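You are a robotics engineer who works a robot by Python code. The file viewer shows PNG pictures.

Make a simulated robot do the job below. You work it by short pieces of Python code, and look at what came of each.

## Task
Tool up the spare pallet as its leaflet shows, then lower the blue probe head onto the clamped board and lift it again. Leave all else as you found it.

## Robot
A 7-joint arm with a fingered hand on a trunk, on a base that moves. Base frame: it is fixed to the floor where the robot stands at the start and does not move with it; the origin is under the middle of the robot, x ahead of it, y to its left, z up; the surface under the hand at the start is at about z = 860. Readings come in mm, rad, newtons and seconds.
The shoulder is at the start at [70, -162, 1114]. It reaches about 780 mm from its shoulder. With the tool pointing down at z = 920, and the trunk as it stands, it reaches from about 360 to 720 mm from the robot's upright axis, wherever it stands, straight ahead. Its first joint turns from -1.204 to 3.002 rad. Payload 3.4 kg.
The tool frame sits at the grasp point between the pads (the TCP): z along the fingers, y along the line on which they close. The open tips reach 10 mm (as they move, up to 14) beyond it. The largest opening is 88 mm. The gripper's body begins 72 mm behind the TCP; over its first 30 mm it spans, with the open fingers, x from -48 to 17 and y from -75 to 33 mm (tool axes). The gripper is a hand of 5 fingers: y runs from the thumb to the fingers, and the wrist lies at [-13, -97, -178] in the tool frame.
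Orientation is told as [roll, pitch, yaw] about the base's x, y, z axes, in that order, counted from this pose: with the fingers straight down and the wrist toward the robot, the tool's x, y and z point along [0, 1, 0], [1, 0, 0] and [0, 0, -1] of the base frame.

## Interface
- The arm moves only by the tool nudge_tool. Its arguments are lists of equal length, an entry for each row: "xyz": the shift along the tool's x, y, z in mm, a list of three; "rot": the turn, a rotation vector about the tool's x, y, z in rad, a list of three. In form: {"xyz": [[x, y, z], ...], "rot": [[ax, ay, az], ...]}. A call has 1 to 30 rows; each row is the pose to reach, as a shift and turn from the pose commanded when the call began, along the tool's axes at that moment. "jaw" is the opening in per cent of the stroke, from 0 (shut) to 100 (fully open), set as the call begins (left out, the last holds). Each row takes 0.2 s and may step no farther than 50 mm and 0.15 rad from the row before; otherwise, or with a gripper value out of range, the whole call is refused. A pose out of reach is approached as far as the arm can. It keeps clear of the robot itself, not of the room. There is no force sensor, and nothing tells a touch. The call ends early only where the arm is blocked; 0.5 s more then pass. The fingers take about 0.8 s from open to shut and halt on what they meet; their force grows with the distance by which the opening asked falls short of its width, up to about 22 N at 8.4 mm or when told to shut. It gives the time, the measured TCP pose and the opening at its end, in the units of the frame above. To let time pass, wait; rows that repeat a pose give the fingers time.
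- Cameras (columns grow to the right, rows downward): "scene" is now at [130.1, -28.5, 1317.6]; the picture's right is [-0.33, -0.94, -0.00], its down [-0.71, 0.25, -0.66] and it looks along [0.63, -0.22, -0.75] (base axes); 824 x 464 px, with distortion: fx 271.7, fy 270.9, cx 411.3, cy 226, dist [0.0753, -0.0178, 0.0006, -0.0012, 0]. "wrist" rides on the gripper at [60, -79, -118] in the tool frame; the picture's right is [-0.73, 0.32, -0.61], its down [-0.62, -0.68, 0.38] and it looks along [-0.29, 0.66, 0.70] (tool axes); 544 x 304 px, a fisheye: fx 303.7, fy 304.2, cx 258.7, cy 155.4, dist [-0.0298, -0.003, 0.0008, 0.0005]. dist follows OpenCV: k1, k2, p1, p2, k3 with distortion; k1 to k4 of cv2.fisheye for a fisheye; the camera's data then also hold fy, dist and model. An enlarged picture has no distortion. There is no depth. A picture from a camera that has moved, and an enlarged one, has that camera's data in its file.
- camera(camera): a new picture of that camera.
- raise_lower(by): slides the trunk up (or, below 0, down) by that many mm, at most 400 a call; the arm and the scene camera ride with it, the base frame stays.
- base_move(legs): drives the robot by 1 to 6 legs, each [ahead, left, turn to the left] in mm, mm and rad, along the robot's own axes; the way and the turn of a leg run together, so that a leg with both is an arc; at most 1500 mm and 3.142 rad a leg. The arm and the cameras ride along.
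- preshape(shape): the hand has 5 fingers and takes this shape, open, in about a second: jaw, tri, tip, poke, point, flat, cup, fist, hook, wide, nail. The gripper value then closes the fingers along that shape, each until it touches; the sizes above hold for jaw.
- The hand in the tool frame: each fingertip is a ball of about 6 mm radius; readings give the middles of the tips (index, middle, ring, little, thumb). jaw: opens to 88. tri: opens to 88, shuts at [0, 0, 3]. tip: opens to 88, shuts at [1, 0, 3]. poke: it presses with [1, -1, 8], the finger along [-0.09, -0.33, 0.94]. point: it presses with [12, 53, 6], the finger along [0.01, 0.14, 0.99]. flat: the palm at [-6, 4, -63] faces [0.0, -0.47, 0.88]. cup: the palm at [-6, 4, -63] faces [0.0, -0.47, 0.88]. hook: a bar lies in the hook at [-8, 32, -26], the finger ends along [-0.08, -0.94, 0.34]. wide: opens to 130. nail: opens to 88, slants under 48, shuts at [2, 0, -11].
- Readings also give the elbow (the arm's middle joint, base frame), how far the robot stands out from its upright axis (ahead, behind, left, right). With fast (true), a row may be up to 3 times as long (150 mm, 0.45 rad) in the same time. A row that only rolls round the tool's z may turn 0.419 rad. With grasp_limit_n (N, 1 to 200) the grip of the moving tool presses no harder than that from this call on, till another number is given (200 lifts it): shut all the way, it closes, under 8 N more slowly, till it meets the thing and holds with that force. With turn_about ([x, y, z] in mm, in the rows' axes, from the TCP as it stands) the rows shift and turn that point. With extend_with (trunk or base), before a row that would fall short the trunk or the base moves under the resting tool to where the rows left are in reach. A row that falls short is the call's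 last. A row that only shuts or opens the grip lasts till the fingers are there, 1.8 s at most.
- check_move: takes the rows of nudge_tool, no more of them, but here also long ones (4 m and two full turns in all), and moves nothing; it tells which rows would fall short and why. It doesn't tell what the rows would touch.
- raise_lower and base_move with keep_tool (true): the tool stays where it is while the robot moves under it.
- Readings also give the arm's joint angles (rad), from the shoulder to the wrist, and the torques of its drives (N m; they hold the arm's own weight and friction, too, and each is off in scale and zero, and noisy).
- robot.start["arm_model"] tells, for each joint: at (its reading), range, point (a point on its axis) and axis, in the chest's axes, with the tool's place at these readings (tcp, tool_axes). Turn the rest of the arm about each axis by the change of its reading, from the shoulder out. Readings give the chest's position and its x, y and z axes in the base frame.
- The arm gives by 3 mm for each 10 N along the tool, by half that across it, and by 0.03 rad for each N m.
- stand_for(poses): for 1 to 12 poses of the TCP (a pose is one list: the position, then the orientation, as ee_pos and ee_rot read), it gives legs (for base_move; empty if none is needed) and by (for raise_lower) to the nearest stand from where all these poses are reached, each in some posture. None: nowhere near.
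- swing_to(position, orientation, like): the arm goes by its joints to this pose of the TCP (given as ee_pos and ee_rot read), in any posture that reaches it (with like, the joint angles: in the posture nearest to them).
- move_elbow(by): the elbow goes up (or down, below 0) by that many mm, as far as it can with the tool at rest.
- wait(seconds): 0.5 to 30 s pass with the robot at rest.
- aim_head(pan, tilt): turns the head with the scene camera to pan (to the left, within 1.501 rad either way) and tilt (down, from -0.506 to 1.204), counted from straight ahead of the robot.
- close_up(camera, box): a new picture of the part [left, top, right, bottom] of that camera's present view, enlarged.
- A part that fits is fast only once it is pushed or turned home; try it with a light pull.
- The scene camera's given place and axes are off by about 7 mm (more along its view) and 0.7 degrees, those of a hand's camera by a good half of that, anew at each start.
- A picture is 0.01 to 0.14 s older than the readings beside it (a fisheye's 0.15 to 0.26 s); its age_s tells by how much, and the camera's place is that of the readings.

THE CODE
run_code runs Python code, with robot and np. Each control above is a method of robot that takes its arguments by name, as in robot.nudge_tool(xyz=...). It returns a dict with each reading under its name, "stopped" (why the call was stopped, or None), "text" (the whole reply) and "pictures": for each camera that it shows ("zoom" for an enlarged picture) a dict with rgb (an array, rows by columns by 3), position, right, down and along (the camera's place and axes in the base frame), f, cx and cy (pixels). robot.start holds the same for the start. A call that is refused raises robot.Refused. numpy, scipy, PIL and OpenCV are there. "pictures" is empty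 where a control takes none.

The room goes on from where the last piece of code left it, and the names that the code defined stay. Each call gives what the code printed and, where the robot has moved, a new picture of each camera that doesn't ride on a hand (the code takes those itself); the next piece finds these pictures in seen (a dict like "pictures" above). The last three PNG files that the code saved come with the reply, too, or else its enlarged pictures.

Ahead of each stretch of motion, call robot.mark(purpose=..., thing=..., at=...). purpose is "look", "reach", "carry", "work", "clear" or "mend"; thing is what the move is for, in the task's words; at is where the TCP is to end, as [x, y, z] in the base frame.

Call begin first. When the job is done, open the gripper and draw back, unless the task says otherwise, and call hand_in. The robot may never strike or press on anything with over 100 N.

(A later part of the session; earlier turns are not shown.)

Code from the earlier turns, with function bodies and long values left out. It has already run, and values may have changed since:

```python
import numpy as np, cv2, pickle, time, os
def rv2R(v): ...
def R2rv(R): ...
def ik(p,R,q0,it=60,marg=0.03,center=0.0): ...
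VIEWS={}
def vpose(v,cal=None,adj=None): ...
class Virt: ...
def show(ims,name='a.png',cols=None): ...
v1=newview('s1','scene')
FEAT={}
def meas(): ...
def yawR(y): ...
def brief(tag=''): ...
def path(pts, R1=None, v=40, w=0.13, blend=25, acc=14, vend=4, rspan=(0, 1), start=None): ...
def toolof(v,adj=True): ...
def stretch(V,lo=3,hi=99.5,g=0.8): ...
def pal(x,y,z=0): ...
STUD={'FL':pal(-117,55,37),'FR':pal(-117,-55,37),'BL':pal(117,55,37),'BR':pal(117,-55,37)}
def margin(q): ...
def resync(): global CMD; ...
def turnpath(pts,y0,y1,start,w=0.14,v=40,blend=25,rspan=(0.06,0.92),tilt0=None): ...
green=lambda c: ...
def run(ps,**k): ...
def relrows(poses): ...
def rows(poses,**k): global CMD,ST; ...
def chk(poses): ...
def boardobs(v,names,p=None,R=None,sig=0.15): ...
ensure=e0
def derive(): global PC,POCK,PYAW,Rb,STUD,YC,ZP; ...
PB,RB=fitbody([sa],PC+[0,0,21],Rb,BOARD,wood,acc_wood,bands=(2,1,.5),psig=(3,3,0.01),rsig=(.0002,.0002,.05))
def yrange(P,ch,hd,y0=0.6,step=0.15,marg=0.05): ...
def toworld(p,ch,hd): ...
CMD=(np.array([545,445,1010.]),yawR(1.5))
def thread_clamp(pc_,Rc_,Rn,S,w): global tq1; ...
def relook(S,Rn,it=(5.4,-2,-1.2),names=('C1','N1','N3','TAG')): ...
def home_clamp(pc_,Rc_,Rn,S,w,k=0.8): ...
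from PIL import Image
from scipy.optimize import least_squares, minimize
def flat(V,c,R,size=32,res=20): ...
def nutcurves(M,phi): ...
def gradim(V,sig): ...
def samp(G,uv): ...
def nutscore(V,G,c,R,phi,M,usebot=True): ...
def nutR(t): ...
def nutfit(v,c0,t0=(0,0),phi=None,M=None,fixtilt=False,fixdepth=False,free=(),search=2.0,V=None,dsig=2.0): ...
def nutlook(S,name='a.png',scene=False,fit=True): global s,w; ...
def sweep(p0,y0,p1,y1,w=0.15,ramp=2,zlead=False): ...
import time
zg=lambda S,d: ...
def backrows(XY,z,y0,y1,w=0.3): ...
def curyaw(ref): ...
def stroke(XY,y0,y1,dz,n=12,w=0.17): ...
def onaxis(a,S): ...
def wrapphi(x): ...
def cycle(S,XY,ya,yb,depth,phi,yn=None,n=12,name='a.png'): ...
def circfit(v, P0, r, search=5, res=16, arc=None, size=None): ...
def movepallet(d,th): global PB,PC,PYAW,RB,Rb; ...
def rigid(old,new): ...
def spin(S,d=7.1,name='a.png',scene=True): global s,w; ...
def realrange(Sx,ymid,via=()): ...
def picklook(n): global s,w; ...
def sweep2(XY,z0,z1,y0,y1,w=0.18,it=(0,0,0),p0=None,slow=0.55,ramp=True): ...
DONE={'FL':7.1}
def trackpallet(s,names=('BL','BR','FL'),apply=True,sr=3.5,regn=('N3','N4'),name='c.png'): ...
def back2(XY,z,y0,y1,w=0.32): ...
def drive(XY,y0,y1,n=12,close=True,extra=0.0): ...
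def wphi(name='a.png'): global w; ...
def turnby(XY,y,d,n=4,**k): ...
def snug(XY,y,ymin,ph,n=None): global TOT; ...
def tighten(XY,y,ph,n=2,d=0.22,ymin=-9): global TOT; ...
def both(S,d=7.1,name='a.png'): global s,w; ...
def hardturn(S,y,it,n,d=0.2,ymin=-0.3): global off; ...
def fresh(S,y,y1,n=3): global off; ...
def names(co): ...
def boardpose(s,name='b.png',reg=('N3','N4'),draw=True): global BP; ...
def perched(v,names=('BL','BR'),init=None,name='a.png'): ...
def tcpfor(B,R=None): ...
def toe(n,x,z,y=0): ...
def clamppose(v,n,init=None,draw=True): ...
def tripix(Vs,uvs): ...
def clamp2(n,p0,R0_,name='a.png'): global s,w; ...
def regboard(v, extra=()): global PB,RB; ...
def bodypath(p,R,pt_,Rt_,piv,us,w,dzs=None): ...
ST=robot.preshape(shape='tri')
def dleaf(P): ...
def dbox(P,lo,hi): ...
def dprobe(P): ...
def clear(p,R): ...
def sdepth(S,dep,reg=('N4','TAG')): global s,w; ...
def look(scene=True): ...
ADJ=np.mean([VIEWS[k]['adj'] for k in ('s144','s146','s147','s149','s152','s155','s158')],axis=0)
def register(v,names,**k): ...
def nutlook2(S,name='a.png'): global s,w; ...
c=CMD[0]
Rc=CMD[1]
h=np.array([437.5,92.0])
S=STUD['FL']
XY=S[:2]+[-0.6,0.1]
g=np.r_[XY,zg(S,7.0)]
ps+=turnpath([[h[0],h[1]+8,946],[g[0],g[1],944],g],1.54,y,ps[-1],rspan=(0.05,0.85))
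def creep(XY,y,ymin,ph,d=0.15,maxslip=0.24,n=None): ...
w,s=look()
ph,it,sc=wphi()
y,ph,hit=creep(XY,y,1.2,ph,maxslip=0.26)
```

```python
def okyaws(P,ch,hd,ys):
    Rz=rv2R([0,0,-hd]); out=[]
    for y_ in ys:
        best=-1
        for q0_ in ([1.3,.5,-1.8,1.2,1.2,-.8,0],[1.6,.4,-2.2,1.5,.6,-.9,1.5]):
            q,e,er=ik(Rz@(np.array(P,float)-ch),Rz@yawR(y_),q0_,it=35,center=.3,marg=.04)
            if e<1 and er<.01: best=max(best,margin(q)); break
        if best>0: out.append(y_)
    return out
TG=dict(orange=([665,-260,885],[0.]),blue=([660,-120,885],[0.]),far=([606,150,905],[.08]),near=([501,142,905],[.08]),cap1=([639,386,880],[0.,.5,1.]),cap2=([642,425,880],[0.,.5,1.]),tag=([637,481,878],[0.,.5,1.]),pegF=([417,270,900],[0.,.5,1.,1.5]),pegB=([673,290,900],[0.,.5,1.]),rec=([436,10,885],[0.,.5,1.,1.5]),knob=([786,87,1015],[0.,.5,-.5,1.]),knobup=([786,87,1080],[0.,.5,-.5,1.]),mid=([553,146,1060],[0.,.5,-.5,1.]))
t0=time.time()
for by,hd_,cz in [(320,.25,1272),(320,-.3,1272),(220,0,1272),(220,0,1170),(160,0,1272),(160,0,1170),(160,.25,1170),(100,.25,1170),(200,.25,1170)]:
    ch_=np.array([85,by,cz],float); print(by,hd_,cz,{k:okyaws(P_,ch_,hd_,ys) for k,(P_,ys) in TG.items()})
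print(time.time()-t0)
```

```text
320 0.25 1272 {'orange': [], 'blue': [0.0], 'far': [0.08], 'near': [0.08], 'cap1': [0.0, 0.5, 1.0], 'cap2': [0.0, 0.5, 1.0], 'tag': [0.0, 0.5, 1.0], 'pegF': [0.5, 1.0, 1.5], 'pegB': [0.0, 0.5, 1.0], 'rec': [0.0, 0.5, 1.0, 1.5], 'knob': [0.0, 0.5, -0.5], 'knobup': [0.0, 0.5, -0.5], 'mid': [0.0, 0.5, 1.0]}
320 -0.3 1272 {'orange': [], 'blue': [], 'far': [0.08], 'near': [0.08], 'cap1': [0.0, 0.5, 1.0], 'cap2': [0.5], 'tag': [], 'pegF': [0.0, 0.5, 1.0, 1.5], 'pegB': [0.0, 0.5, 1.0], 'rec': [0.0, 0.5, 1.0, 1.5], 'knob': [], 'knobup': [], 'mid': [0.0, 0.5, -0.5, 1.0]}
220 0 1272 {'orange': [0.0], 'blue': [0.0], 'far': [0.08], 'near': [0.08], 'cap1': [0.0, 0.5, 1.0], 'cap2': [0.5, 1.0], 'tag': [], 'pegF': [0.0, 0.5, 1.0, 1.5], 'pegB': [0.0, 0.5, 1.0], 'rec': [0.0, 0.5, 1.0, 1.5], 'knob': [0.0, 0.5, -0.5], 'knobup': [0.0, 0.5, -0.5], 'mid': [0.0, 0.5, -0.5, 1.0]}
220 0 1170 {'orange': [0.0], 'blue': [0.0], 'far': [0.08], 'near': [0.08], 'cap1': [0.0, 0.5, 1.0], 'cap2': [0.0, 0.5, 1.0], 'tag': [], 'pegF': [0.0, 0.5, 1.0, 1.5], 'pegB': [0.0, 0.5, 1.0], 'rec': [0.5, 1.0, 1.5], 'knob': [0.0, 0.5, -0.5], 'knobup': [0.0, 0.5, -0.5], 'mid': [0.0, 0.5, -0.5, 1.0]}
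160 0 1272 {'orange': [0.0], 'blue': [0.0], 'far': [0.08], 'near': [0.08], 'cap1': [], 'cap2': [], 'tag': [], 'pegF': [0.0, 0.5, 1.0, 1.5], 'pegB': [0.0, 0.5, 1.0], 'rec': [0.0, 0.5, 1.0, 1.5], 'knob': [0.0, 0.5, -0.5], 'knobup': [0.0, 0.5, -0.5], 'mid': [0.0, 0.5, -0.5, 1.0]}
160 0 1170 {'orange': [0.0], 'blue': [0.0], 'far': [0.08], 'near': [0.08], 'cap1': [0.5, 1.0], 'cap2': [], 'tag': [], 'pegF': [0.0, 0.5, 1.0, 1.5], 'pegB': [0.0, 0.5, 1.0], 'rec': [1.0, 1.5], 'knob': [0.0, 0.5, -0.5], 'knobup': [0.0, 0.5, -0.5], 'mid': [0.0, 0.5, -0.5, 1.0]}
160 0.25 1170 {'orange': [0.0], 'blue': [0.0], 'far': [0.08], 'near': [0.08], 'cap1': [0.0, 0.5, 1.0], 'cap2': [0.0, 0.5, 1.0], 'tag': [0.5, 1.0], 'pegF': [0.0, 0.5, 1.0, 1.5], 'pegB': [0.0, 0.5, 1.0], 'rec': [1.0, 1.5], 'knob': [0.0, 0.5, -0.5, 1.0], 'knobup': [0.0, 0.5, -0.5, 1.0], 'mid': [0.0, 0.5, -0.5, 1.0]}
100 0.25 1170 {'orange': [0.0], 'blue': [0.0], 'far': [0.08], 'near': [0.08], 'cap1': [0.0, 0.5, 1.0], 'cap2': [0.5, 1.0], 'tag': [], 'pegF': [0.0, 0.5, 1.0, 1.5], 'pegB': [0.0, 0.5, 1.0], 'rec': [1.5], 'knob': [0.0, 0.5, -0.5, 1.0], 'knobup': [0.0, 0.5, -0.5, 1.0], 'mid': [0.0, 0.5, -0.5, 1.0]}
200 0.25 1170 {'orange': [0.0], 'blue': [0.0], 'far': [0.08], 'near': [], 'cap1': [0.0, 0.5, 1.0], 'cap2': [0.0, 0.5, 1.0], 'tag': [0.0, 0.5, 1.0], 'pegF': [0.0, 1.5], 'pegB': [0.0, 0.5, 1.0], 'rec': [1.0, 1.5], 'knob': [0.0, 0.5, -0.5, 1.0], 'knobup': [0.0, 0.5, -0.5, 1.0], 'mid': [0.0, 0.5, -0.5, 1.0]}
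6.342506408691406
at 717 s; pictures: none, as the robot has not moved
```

```python
for by,hd_,cz in [(190,.25,1272),(190,.25,1235),(210,.25,1272),(210,.25,1235),(190,.35,1272)]:
    ch_=np.array([85,by,cz],float); print(by,hd_,cz,{k:okyaws(P_,ch_,hd_,ys) for k,(P_,ys) in TG.items()})
V=Virt(v1,np.array([660,-190,875.]),330,200,4,1.4); show([V],'a.png')
```

```text
190 0.25 1272 {'orange': [0.0], 'blue': [0.0], 'far': [0.08], 'near': [0.08], 'cap1': [0.0, 0.5, 1.0], 'cap2': [0.0, 0.5, 1.0], 'tag': [0.5, 1.0], 'pegF': [0.5, 1.0, 1.5], 'pegB': [0.0, 0.5, 1.0], 'rec': [0.0, 0.5, 1.0, 1.5], 'knob': [0.0, 0.5, -0.5, 1.0], 'knobup': [0.0, 0.5, -0.5, 1.0], 'mid': [0.0, 0.5, -0.5, 1.0]}
190 0.25 1235 {'orange': [0.0], 'blue': [0.0], 'far': [0.08], 'near': [0.08], 'cap1': [0.0, 0.5, 1.0], 'cap2': [0.0, 0.5, 1.0], 'tag': [0.5, 1.0], 'pegF': [0.0, 0.5, 1.0, 1.5], 'pegB': [0.0, 0.5, 1.0], 'rec': [0.5, 1.0, 1.5], 'knob': [0.0, 0.5, -0.5, 1.0], 'knobup': [0.0, 0.5, -0.5, 1.0], 'mid': [0.0, 0.5, -0.5, 1.0]}
210 0.25 1272 {'orange': [0.0], 'blue': [0.0], 'far': [0.08], 'near': [0.08], 'cap1': [0.0, 0.5, 1.0], 'cap2': [0.0, 0.5, 1.0], 'tag': [0.0, 0.5, 1.0], 'pegF': [0.5, 1.0, 1.5], 'pegB': [0.0, 0.5, 1.0], 'rec': [0.0, 0.5, 1.0, 1.5], 'knob': [0.0, 0.5, -0.5, 1.0], 'knobup': [0.0, 0.5, -0.5, 1.0], 'mid': [0.0, 0.5, -0.5, 1.0]}
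210 0.25 1235 {'orange': [0.0], 'blue': [0.0], 'far': [0.08], 'near': [0.08], 'cap1': [0.0, 0.5, 1.0], 'cap2': [0.0, 0.5, 1.0], 'tag': [0.0, 0.5, 1.0], 'pegF': [0.0, 0.5, 1.0, 1.5], 'pegB': [0.0, 0.5, 1.0], 'rec': [0.5, 1.0, 1.5], 'knob': [0.0, 0.5, -0.5, 1.0], 'knobup': [0.0, 0.5, -0.5, 1.0], 'mid': [0.0, 0.5, -0.5, 1.0]}
190 0.35 1272 {'orange': [0.0], 'blue': [0.0], 'far': [0.08], 'near': [0.08], 'cap1': [0.0, 0.5, 1.0], 'cap2': [0.0, 0.5, 1.0], 'tag': [0.0, 0.5, 1.0], 'pegF': [1.0, 1.5], 'pegB': [0.0, 0.5, 1.0], 'rec': [0.0, 0.5, 1.0, 1.5], 'knob': [0.0, 0.5, -0.5, 1.0], 'knobup': [0.0, 0.5, -0.5, 1.0], 'mid': [0.0, 0.5, -0.5, 1.0]}
at 717 s; pictures: a.png
```

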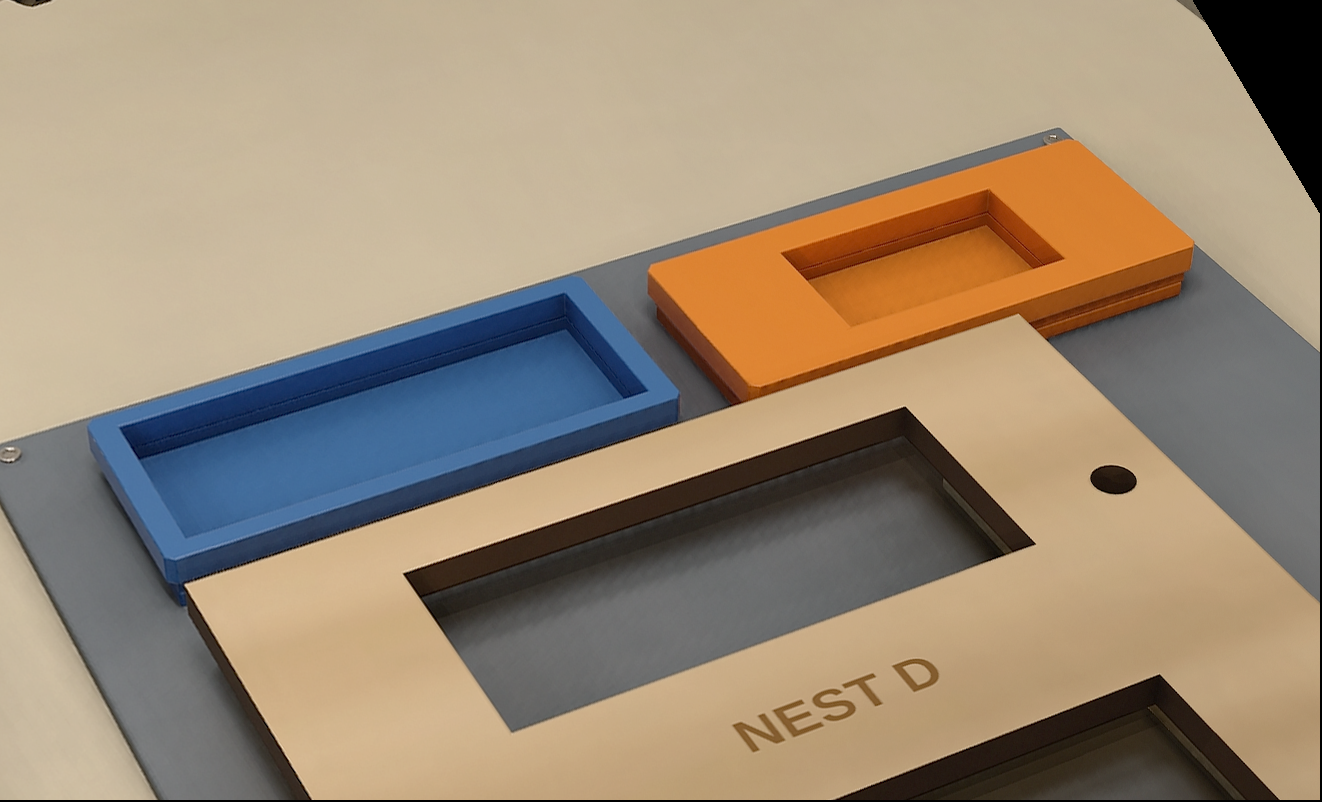

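```python
c=CMD[0]; g=np.array([520,150,975.])
ps=[(c+[0,0,0.3],CMD[1]),(c+[0,0,1.5],CMD[1])]
ps+=turnpath([[c[0],c[1],955],g],y,0.35,ps[-1],rspan=(0.2,1.0)); print(len(ps))
robot.mark(purpose='clear',thing='thumb nut',at=list(map(float,g)))
run(ps,jaw=55); brief('up'); print(ST['joint angles'])
w,s=look(); register(s,[])
x=trackpallet(s,apply=False,sr=2,names=('BL','FL'),regn=None)
ensure(s,[np.array([660,-120,875.]),np.array([665,-260,875.])],80)
V=Virt(s,np.array([660,-190,875.]),330,200,4,1.4); show([V],'a.png'); sA=s
```

```text
17
up t 721.2 pos [520.4 149.8 976. ] rot [0.0, 0.003, 0.346] err [ 0.4 -0.2  1. ] rerr [-1.02  2.82 -4.  ] w 48.0 
[1.372, 1.508, -1.88, 2.342, 0.574, -0.852, 1.136]
   phi BL 0.208
   BL [-0.08 -0.2 ] 538.71
   phi FL 0.175
   FL [ 0.03 -0.73] 650.58
shift [ 0.1  -0.46] turn 0.0023 res [ 0.04  0.   -0.04 -0.  ]
at 721 s; pictures: scene, c.png, a.png
```

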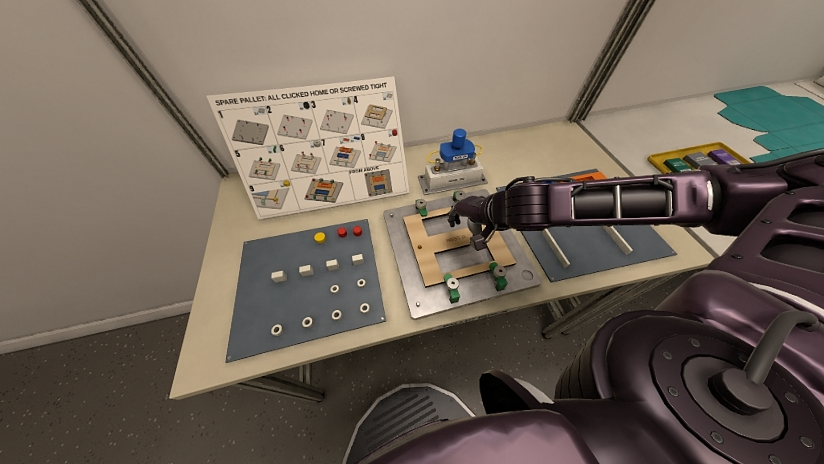

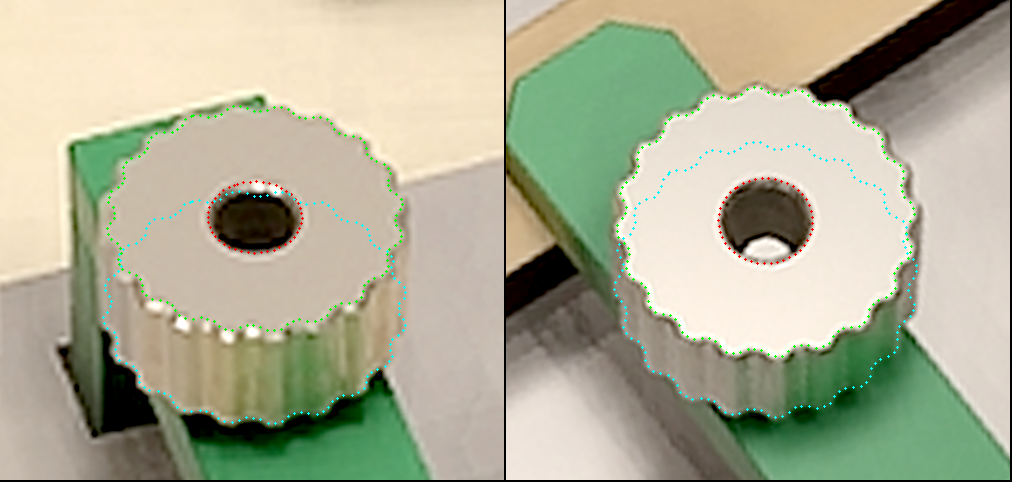

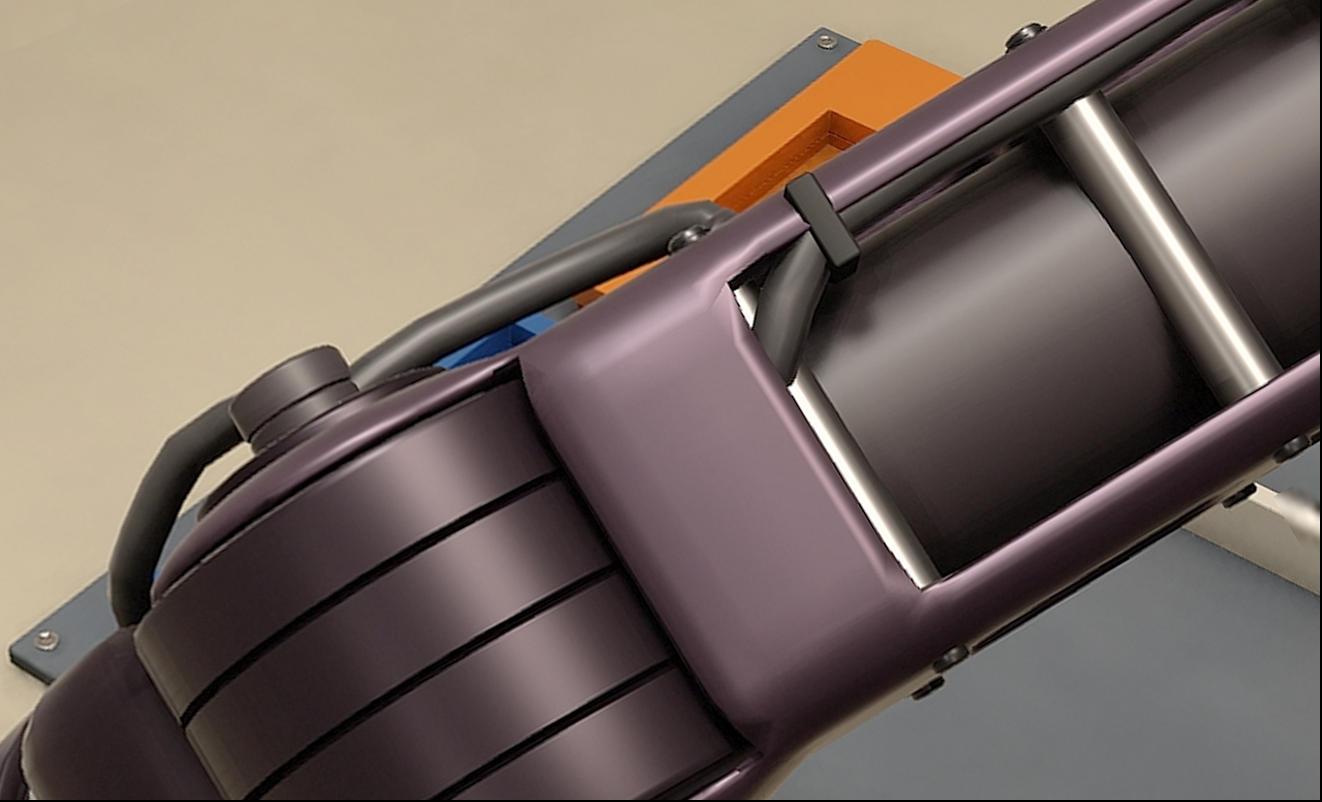

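```python
movepallet(x[:2],x[2]); BP=(PB+[0.3,0,0],rv2R([0,0,-0.002])@RB)
for P_ in ([639,386,875],[642,425,875],[637,481,872],pal(-128.4,134.3,8),pal(128.4,134.3,8),pal(-128.4,-130,0)): ensure(sA,[np.array(P_,float)],22)
Cq=np.array([660,-120,880.]); VI=[Virt(v,Cq,170,110,4.5,1.8) for v in (v1,VIEWS['s164'])]; show(VI,'a.png')
Vs=[stretch(Virt(sA,np.array(P_,float),44,44,9)) for P_ in ([639,386,875],[642,425,875],[637,481,872],pal(-128.4,134.3,6),pal(128.4,134.3,6),FEAT['TAG']['P'])]; show(Vs,'b.png',3)
```

```text
pallet now [553.66 145.77 874.43] 0.08022218018652316
at 721 s; pictures: a.png, b.png
```

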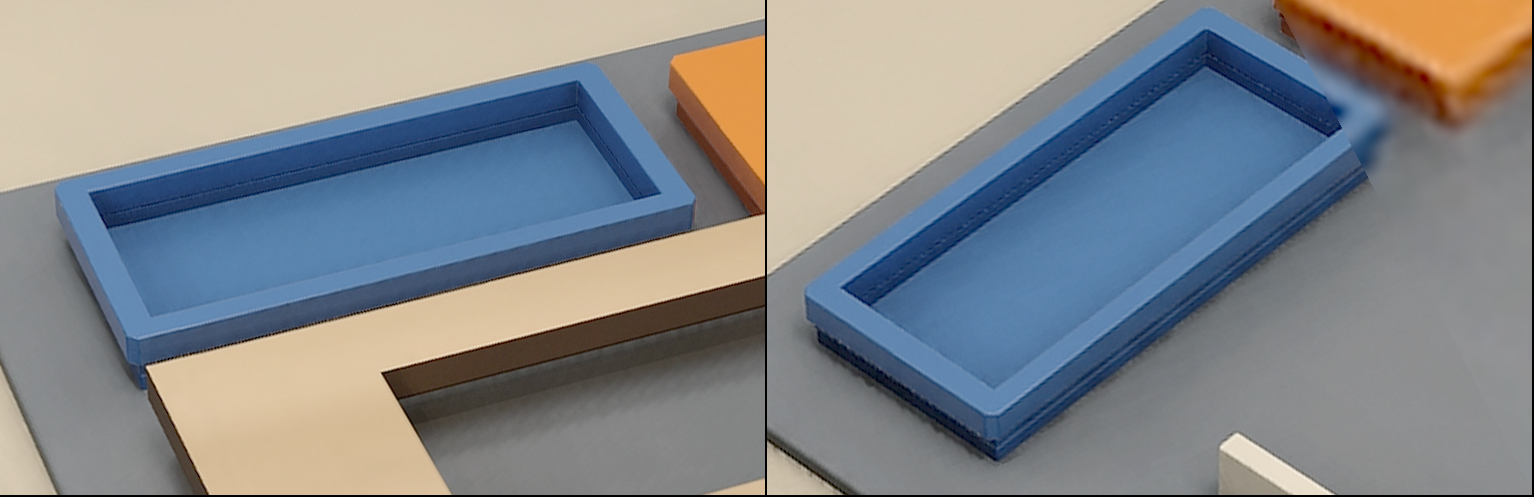

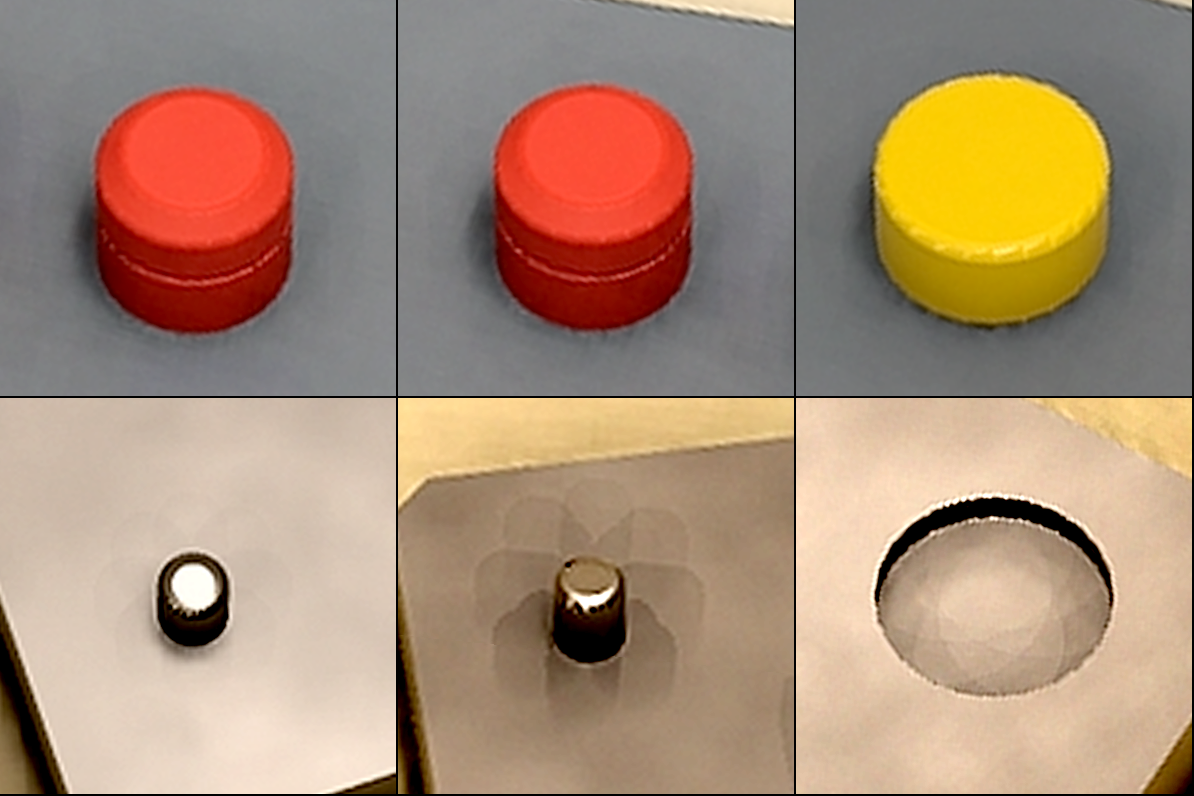

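```python
VIEWS['s164']['adj']=ADJ.copy(); VI=[Virt(v,Cq,170,110,4.5,1.8) for v in (v1,VIEWS['s164'])]
pts={}
for n,uv in dict(FL=[(89,193),(74,289)],FR=[(579,80),(441,29)],NL=[(150,317),(231,387)],floorFR=[(577,120),(438,69)],cornNL=[(131,337),(223,414)]).items():
    pts[n],e=tripix(VI,uv); print(n,pts[n].round(1),e)
zt=np.mean([pts[k][2] for k in ('FL','FR','NL')])
for nm,cq in (('blue',[660,-120]),('orange',[665,-260])):
    ims=[]
    for v in (v1,VIEWS['s164'],sA):
        V=Virt(v,np.r_[cq,zt],200,160,6,1.8); n_=(600,900); X,Y=np.meshgrid((np.arange(n_[1])-n_[1]/2+.5)/6,(np.arange(n_[0])-n_[0]/2+.5)/6)
        Pw=np.c_[cq[0]-Y.ravel(),cq[1]-X.ravel(),np.full(X.size,zt)]; uv=V.pix(Pw).astype(np.float32); ims.append(cv2.remap(V.im,uv[:,0].reshape(n_),uv[:,1].reshape(n_),cv2.INTER_LINEAR))
    Image.fromarray(np.hstack([ims[0],ims[1] if nm=='blue' else ims[2]])).save('a.png' if nm=='blue' else 'b.png')
print(zt)
```

```text
FL [698.2 -62.4 880.7] [0.36, 0.36]
FR [ 703.8 -183.2  881. ] [0.41, 0.41]
NL [649.4 -63.9 883.1] [0.03, 0.03]
floorFR [ 705.  -183.6  868. ] [0.64, 0.64]
cornNL [646.5 -58.8 881. ] [0.15, 0.15]
881.596659208985
at 721 s; pictures: a.png, b.png
```

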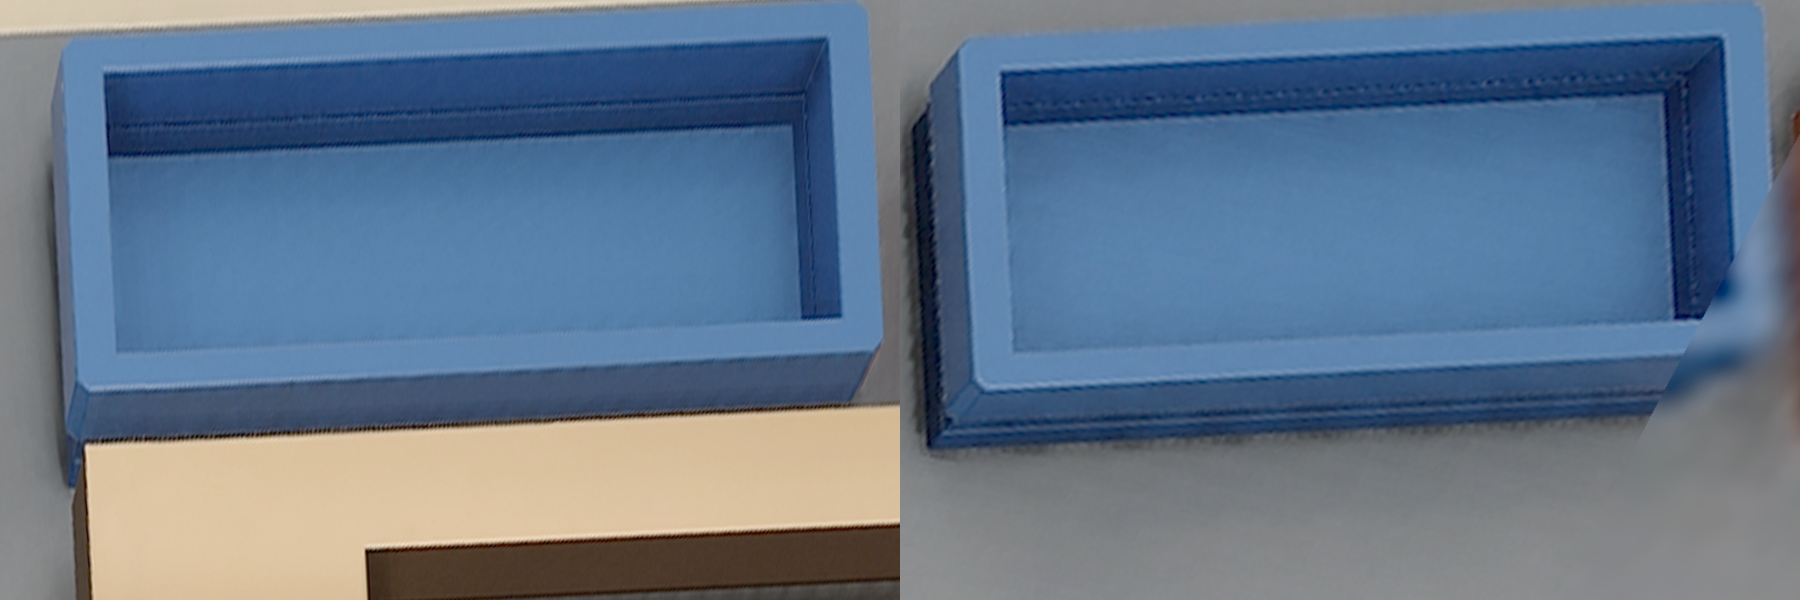

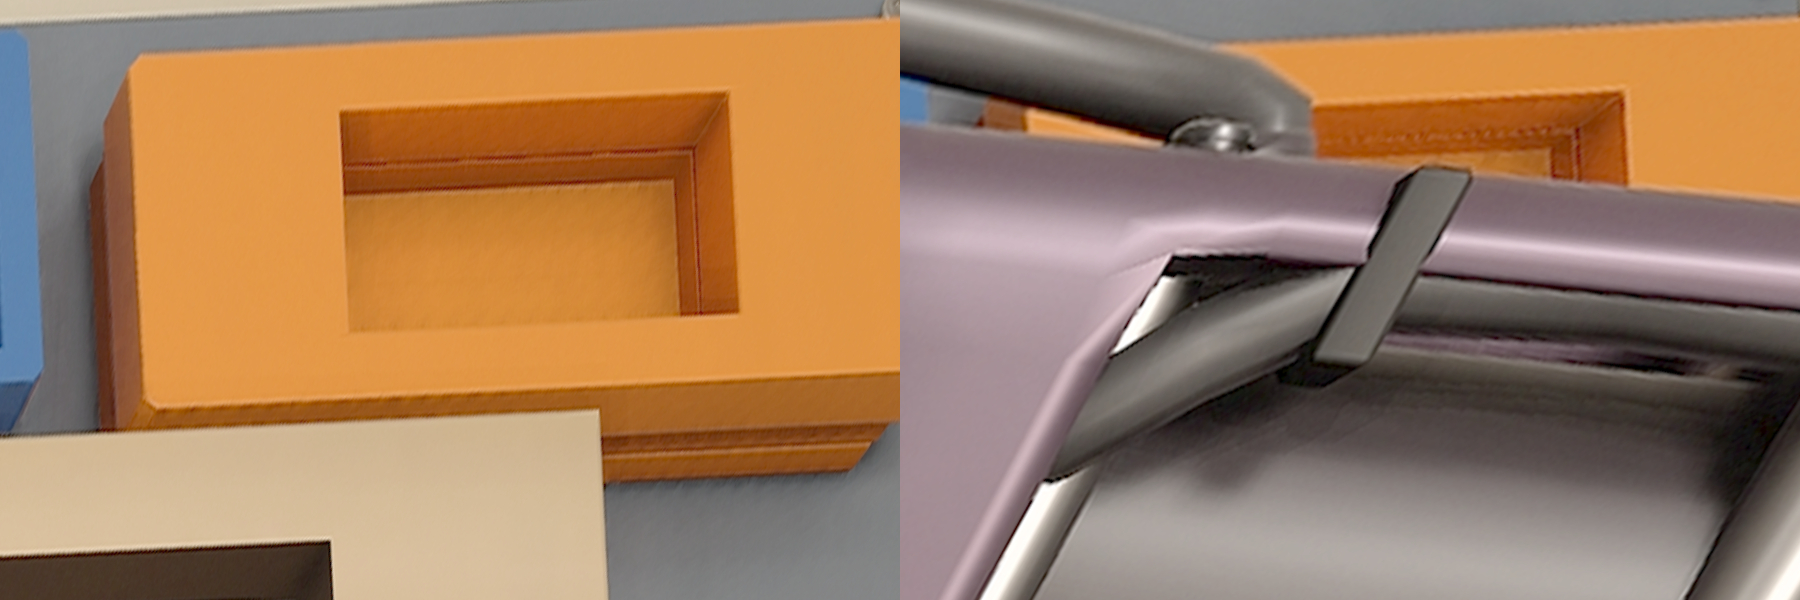

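```python
INS=dict(blue=dict(c=np.array([677.5,-123.8,881.6]),yaw=0.048,pk=(23.35,60.5)),orange=dict(c=np.array([679.6,-274.9,881.6]),yaw=0.051,pk=(18.5,32.5)))
robot.mark(purpose='reach',thing='orange insert',at=[679.6,-274.9,880.0])
r=robot.base_move(legs=[[-26,-112,0]]); print(r['text'])
ST=r; resync(); brief('moved')
w,s=look(); register(s,[])
x=trackpallet(s,apply=False,sr=3,names=('BL','FL','BR'),regn=None)
```

```text
t: 723.2
ee_pos: [523.6, 34.7, 975.8]
ee_rot: [0.001, 0.0, 0.349]
width: 48.0
shape: tri
fingertips: [[6.5, 30.4, 2.1], [-7.6, 29.5, 2.2], [-20.7, -5.8, -46.5], [-30.7, -7.2, -51.6], [0.1, -31.3, 1.8]]
joint angles: [1.372, 1.51, -1.88, 2.34, 0.572, -0.845, 1.134]
joint torques: [4.57, 1.17, 3.58, 1.63, -0.36, 0.12, -0.25]
elbow: [315.9, -221.7, 1253.5]
trunk travel left (down, up): [-757.0, 183.0]
robot x, y, heading: [87.4, 209.7, 0.252]
stands out: [438.0, 261.0, 261.0, 536.0]
chest position: [87.7, 206.1, 1271.2]
chest axes: [[0.9684, 0.2495, -0.0001], [-0.2495, 0.9684, 0.0019], [0.0006, -0.0018, 1.0]]
head pan, tilt: [-0.449, 0.949]
CMD [524.    34.43 975.5 ] [0.   0.   0.35]
moved t 723.2 pos [523.6  34.7 975.8] rot [0.001, 0.0, 0.349] err [-0.4   0.27  0.3 ] rerr [ 0.15 -0.07  0.15] w 48.0 
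   phi BL 0.212
   BL [-0.09  0.17] 537.15
   phi FL 0.17
   FL [-0.03 -0.16] 648.12
   phi BR 0.313
   BR [0.04 0.19] 514.15
shift [0.   0.01] turn 0.0014 res [ 0.    0.   -0.03  0.01  0.03 -0.01]
at 723 s; pictures: scene, c.png
```

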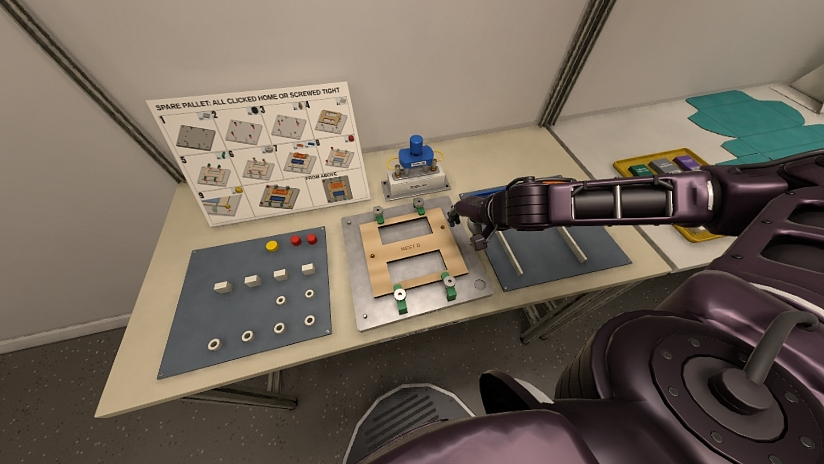

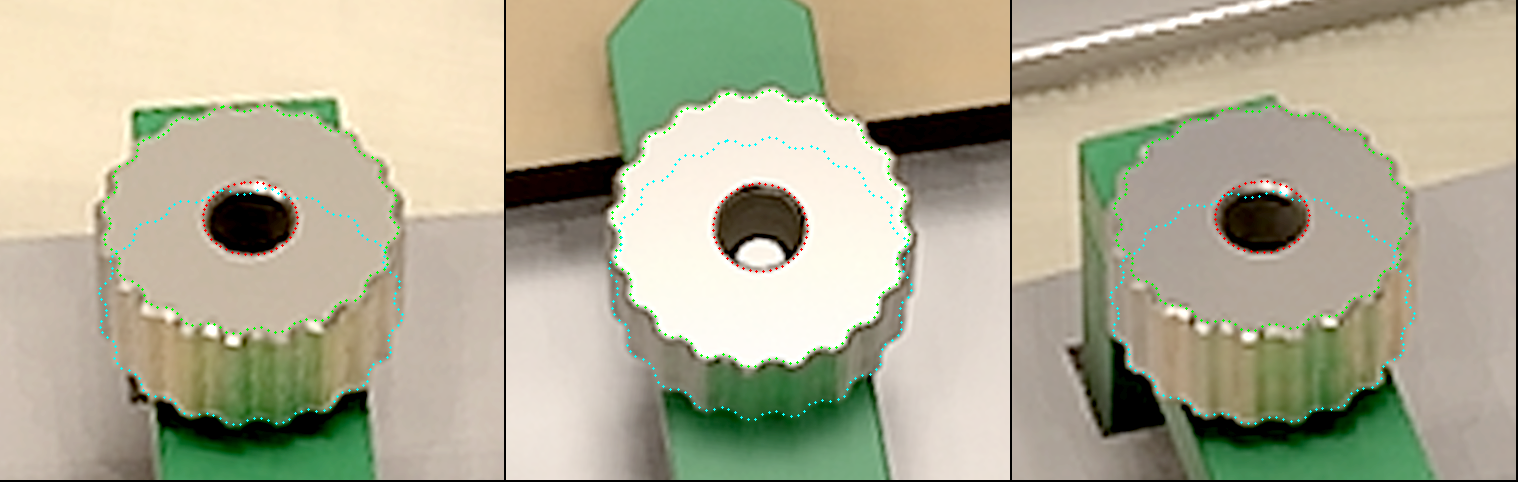

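```python
movepallet(x[:2],x[2]); BP=(PB+[0.3,0,0],rv2R([0,0,-0.002])@RB); ensure(s,[pal(-50,0,20)],120); boardpose(s,reg=None,draw=False); sB=s
# keep the board at its known height
o=vpose(s)[0]; p_,R_=BP; d=p_-o; p_=o+d*((PB[2]-o[2])/d[2]); BP=(p_,rv2R([0,0,R2rv(R_)[2]])); print(BP[0],R2rv(BP[1]),PB,R2rv(RB))
I=INS['orange']; g=I['c']+[0,0,-0.3]; Rg=yawR(I['yaw'])
ps=path([[g[0]-25,g[1]+50,945],[g[0],g[1],925],g],Rg,blend=25,rspan=(0,0.7)); print(len(ps),chk(ps))
robot.mark(purpose='reach',thing='orange insert',at=list(map(float,g)))
run(ps,jaw=90); brief('at insert'); print(ST['fingertips'],ST['joint angles'])
w,s=look(); register(s,[])
Image.fromarray(w['pic']['rgb']).resize((1088,608)).save('w.png')
```

```text
pallet now [553.66 145.78 874.43] 0.08160486481474617
board off [ 0.76 -0.15 -0.88] rot mrad [ 0.3 -1.1 -3.2] far edge up -0.8
[554.2  145.68 895.42] [0.   0.   0.08] [553.96 145.74 895.42] [0.   0.   0.08]
13 every row is in reach
fingertips at the last pose, as now bent (base frame): [[709.0, -266.0, 879.0], [710.0, -281.0, 879.0], [675.0, -296.0, 929.0], [674.0, -306.0, 934.0], [649.0, -276.0, 880.0]]
at insert t 726.8 pos [ 680.2 -272.9  881.9] rot [0.004, -0.001, 0.05] err [0.6 2.  0.6] rerr [ 4.05 -0.8  -1.  ] w 78.7 
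[[6.5, 44.9, 3.1], [-7.5, 45.2, 3.8], [-20.7, -5.8, -46.5], [-30.7, -7.2, -51.6], [-0.9, -45.5, 1.8]] [0.902, 1.117, -1.468, 0.485, 2.482, -0.592, -0.93]
at 727 s; pictures: scene, w.png
```

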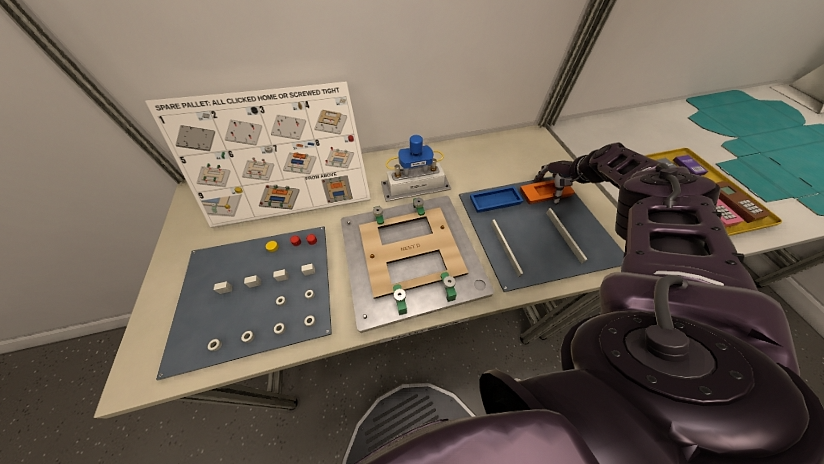

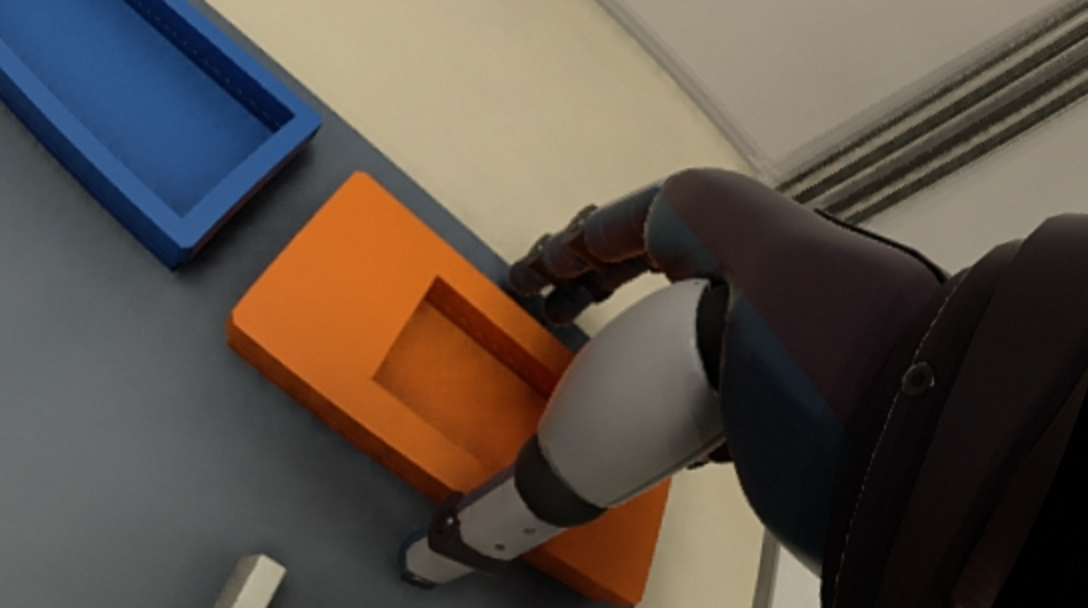

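```python
for k in INS: ensure(s,[INS[k]['c']-[0,0,8]],80)
ensure(w,[I['c']+[-20,55,-8]],35,4); ensure(w,[I['c']+[15,40,0]],35,3); ensure(w,[INS['blue']['c']+[-25,-62,-8]],20,5)
show([Virt(s,INS['blue']['c']+[0,-70,-8],290,120,5,2.0)],'a.png')
show([stretch(Virt(w,I['c']+[-30,62,-8],44,36,16)),stretch(Virt(w,INS['blue']['c']+[-27,-66,-8],44,36,16))],'b.png')
```

```text
at 727 s; pictures: a.png, b.png
```

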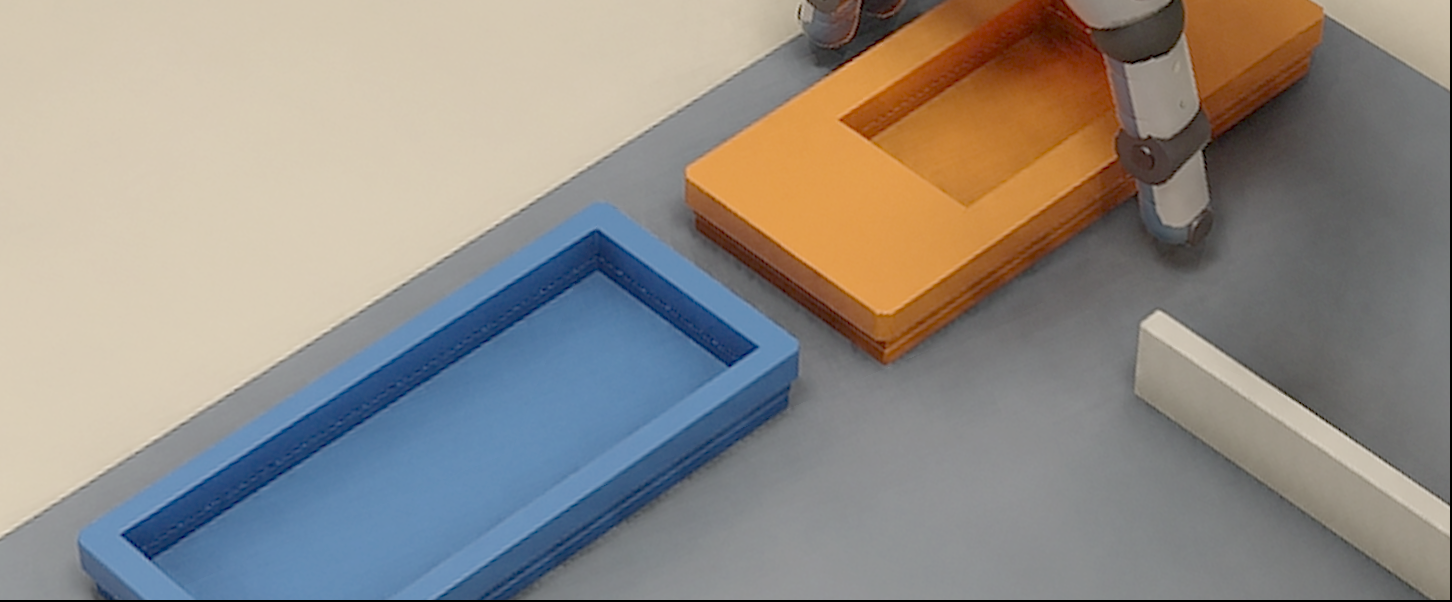

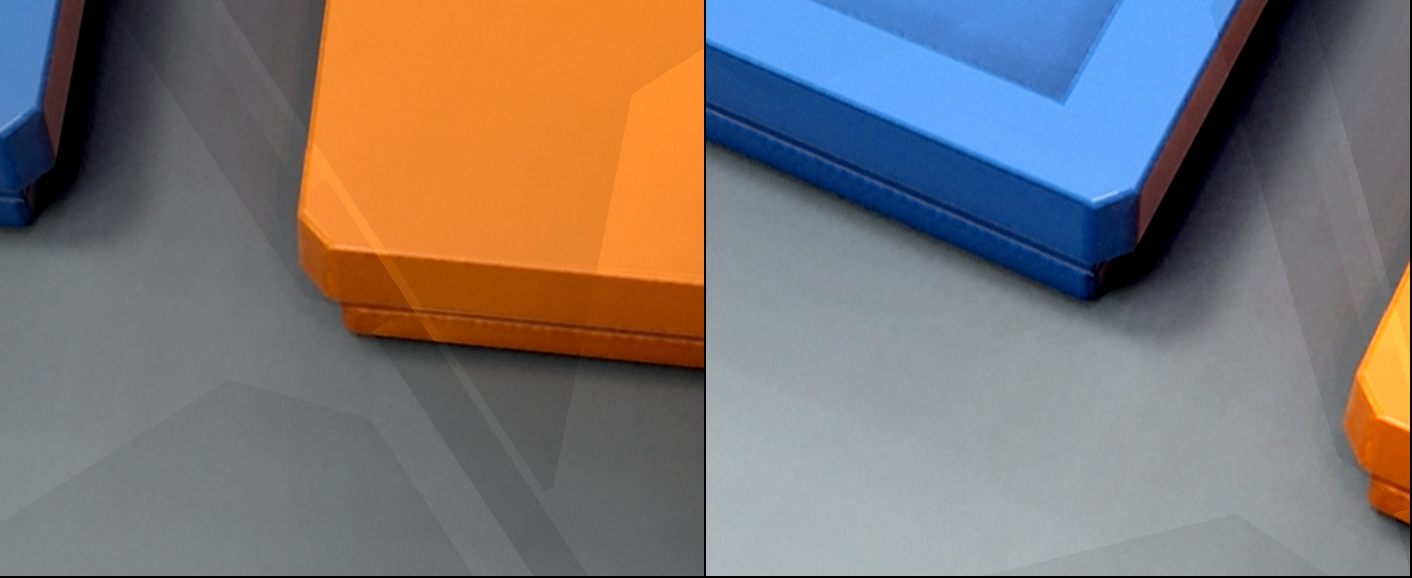

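```python
IM=dict(a=29.4,b=67.4,h=8.0,pa=27.5,pb=65.0,H=18.0)
def inssegs(M,pk,o_loc):
    a,b,h,pa_,pb_,H=[M[k] for k in ('a','b','h','pa','pb','H')]; c=2.5; S_=[]
    for sx in (-1,1):
        S_+=[([sx*a,-b+c,0],[sx*a,b-c,0]),([sx*pk[0],-pk[1],0],[sx*pk[0],pk[1],0]),([-a+c,sx*b,0],[a-c,sx*b,0]),([-pk[0],sx*pk[1],0],[pk[0],sx*pk[1],0])]
        if o_loc[0]*sx>a+25: S_+=[([sx*a,-b+c,-h],[sx*a,b-c,-h])]+([([sx*pa_,-pb_+1,-H],[sx*pa_,pb_-1,-H])] if M.get('plug',1) else [])
        if o_loc[1]*sx>b+60: S_+=[([-a+c,sx*b,-h],[a-c,sx*b,-h])]+([([-pa_+1,sx*pb_,-H],[pa_-1,sx*pb_,-H])] if M.get('plug',1) else [])
    return [(np.array(p,float),np.array(q,float)) for p,q in S_]
def segpts(segs,step=2.0):
    P=[];T=[]
    for p,q in segs:
        n=max(2,int(np.linalg.norm(q-p)/step)); u=(np.arange(n)+.5)/n; P.append(p+np.outer(u,q-p)); T.append(np.tile((q-p)/np.linalg.norm(q-p),(n,1)))
    return np.vstack(P),np.vstack(T)
def segfit(Vs,p,R,mk,M=None,free=(),bands=(3,1.8,1.0,.6),offs=None,psig=3.,rsig=.06,thr=.12,rfix=(),colok=None):
    # mk(M,camera in body frame)->segments; offs: sd of each view's own shift (mm)
    M=dict(M or {}); offs=offs or [0.01]*len(Vs); nv=len(Vs); x=np.r_[np.zeros(6),np.zeros(3*nv),[M[k] for k in free]]; x0=x.copy()
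    RES=[V.f/np.linalg.norm(p-V.o) for V in Vs]; Gs=[gradim(V,max(1.0,r*(.12 if V.v['cam']=='wrist' else .2))) for V,r in zip(Vs,RES)]
    ol=[R.T@(V.o-p) for V in Vs]; cnt=[[max(2,int(np.linalg.norm(q-p_)/2.0)) for p_,q in mk(M,o)] for o in ol]
    def model(x,i):
        Mx=dict(M,**dict(zip(free,x[6+3*nv:]))); P=[];T=[]
        for (p_,q),n in zip(mk(Mx,ol[i]),cnt[i]):
            u=(np.arange(n)+.5)/n; P.append(p_+np.outer(u,q-p_)); T.append(np.tile((q-p_)/np.linalg.norm(q-p_),(n,1)))
        Rx=rv2R(x[3:6]/50)@R; return p+x[:3]+x[6+3*i:9+3*i]+np.vstack(P)@Rx.T,np.vstack(T)@Rx.T
    for b in bands:
        E=[]
        for i,V in enumerate(Vs):
            P,T=model(x,i); uv=V.pix(P); t=V.pix(P+T*.5)-uv; t/=np.linalg.norm(t,axis=1)[:,None]; n=np.c_[t[:,1],-t[:,0]]
            ds=np.linspace(-b,b,int(b*RES[i]*4)+3)*RES[i]; Q=(uv[:,None]+ds[None,:,None]*n[:,None]).reshape(-1,2)
            rm=lambda G:cv2.remap(G,Q[:,0].reshape(len(uv),-1).astype(np.float32),Q[:,1].reshape(len(uv),-1).astype(np.float32),cv2.INTER_LINEAR)
            gx,gy=rm(Gs[i][0]),rm(Gs[i][1]); gn=np.linalg.norm(gx*n[:,None,0:1]+gy*n[:,None,1:2],axis=2); gt=np.linalg.norm(gx*t[:,None,0:1]+gy*t[:,None,1:2],axis=2)
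            sc=np.tanh((gn-gt)/.5)*(1-.35*(ds/ds[-1])**2); k=sc.argmax(1); ar=np.arange(len(uv)); ok=((gn-gt)[ar,k]>thr)&(k>0)&(k<len(ds)-1)
            e=uv+ds[k][:,None]*n
            if colok is not None: ok&=colok(samp(V.raw,e+n*RES[i]*.8))|colok(samp(V.raw,e-n*RES[i]*.8))
            E.append((ok,e,n))
        def f(x):
            o=[]
            for i,V in enumerate(Vs):
                ok,e,n=E[i]; o.append((((V.pix(model(x,i)[0])-e)*n).sum(1)/RES[i]/.15)[ok])
            r=np.concatenate(o); r=np.sign(r)*np.sqrt(np.log1p((r/max(1,b*1.5))**2))*max(1,b*1.5)
            rs=np.array([1e-4 if j in rfix else rsig for j in range(3)])
            return np.r_[r*.5,x[:3]/psig,x[3:6]/50/rs,np.concatenate([x[6+3*i:9+3*i]/offs[i] for i in range(nv)]),(x-x0)[6+3*nv:]/1.5]
        s_=least_squares(lambda u:f(x+u-1),np.ones(len(x)),diff_step=1e-3,max_nfev=15); x=x+s_.x-1
    for i,V in enumerate(Vs):
        ok,e,n=E[i]
        for q in V.pix(model(x,i)[0]): cv2.circle(V.im,(int(round(q[0])),int(round(q[1]))),1,(0,255,0),-1)
        for q in e[ok]: cv2.circle(V.im,(int(round(q[0])),int(round(q[1]))),1,(255,0,255),-1)
    sd=np.sqrt(np.diag(np.linalg.pinv(s_.jac.T@s_.jac)))
    return dict(p=p+x[:3],R=rv2R(x[3:6]/50)@R,off=x[6:6+3*nv].reshape(nv,3),M=dict(M,**dict(zip(free,x[6+3*nv:].round(2)))),n=[int(e[0].sum()) for e in E],sd=sd[:6])
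isor=lambda c:(c[:,0].astype(float)>1.55*c[:,1])&(c[:,0].astype(float)>3*c[:,2])
isbl=lambda c:(c[:,2].astype(float)>1.7*c[:,0]+3)
COL=dict(orange=isor,blue=isbl)
for k in INS:
    J=INS[k]; Vs=[Virt(v,J['c']-[0,0,6],160,110,5.5,1.8) for v in (s,v1)]+[Virt(w,J['c']-[0,0,6],170,130,5.5,1.8)]
    r=segfit(Vs,J['c'],rv2R([0,0,J['yaw']]),lambda M,o:inssegs(M,(M['ka'],M['kb']),o),dict(IM,ka=J['pk'][0],kb=J['pk'][1]),free=('a','b','h','pa','pb','H','ka','kb'),offs=[.1,.3,1.2],rfix=(0,1),colok=COL[k],bands=(2.2,1.4,.9,.6))
    print(k,r['p'],R2rv(r['R']).round(4),r['off'].ravel(),r['M'],r['n']); J['fit']=r; show(Vs[::2],'a.png' if k=='blue' else 'b.png')
```

```text
blue [ 677.82 -123.74  881.21] [-0.   -0.    0.05] [ 0.    0.02 -0.02 -0.05 -0.18  0.1   0.42 -0.6   1.34] {'a': np.float64(29.42), 'b': np.float64(67.19), 'h': np.float64(8.91), 'pa': np.float64(28.16), 'pb': np.float64(65.07), 'H': np.float64(15.54), 'ka': np.float64(23.53), 'kb': np.float64(60.61)} [521, 328, 258]
orange [ 680.13 -274.84  881.05] [-0.   -0.    0.05] [ 0.01  0.03 -0.03 -0.07 -0.26  0.16  0.32 -0.65  1.63] {'a': np.float64(29.44), 'b': np.float64(67.23), 'h': np.float64(7.84), 'pa': np.float64(27.22), 'pb': np.float64(63.95), 'H': np.float64(17.16), 'ka': np.float64(18.52), 'kb': np.float64(32.57)} [300, 215, 216]
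at 727 s; pictures: a.png, b.png
```

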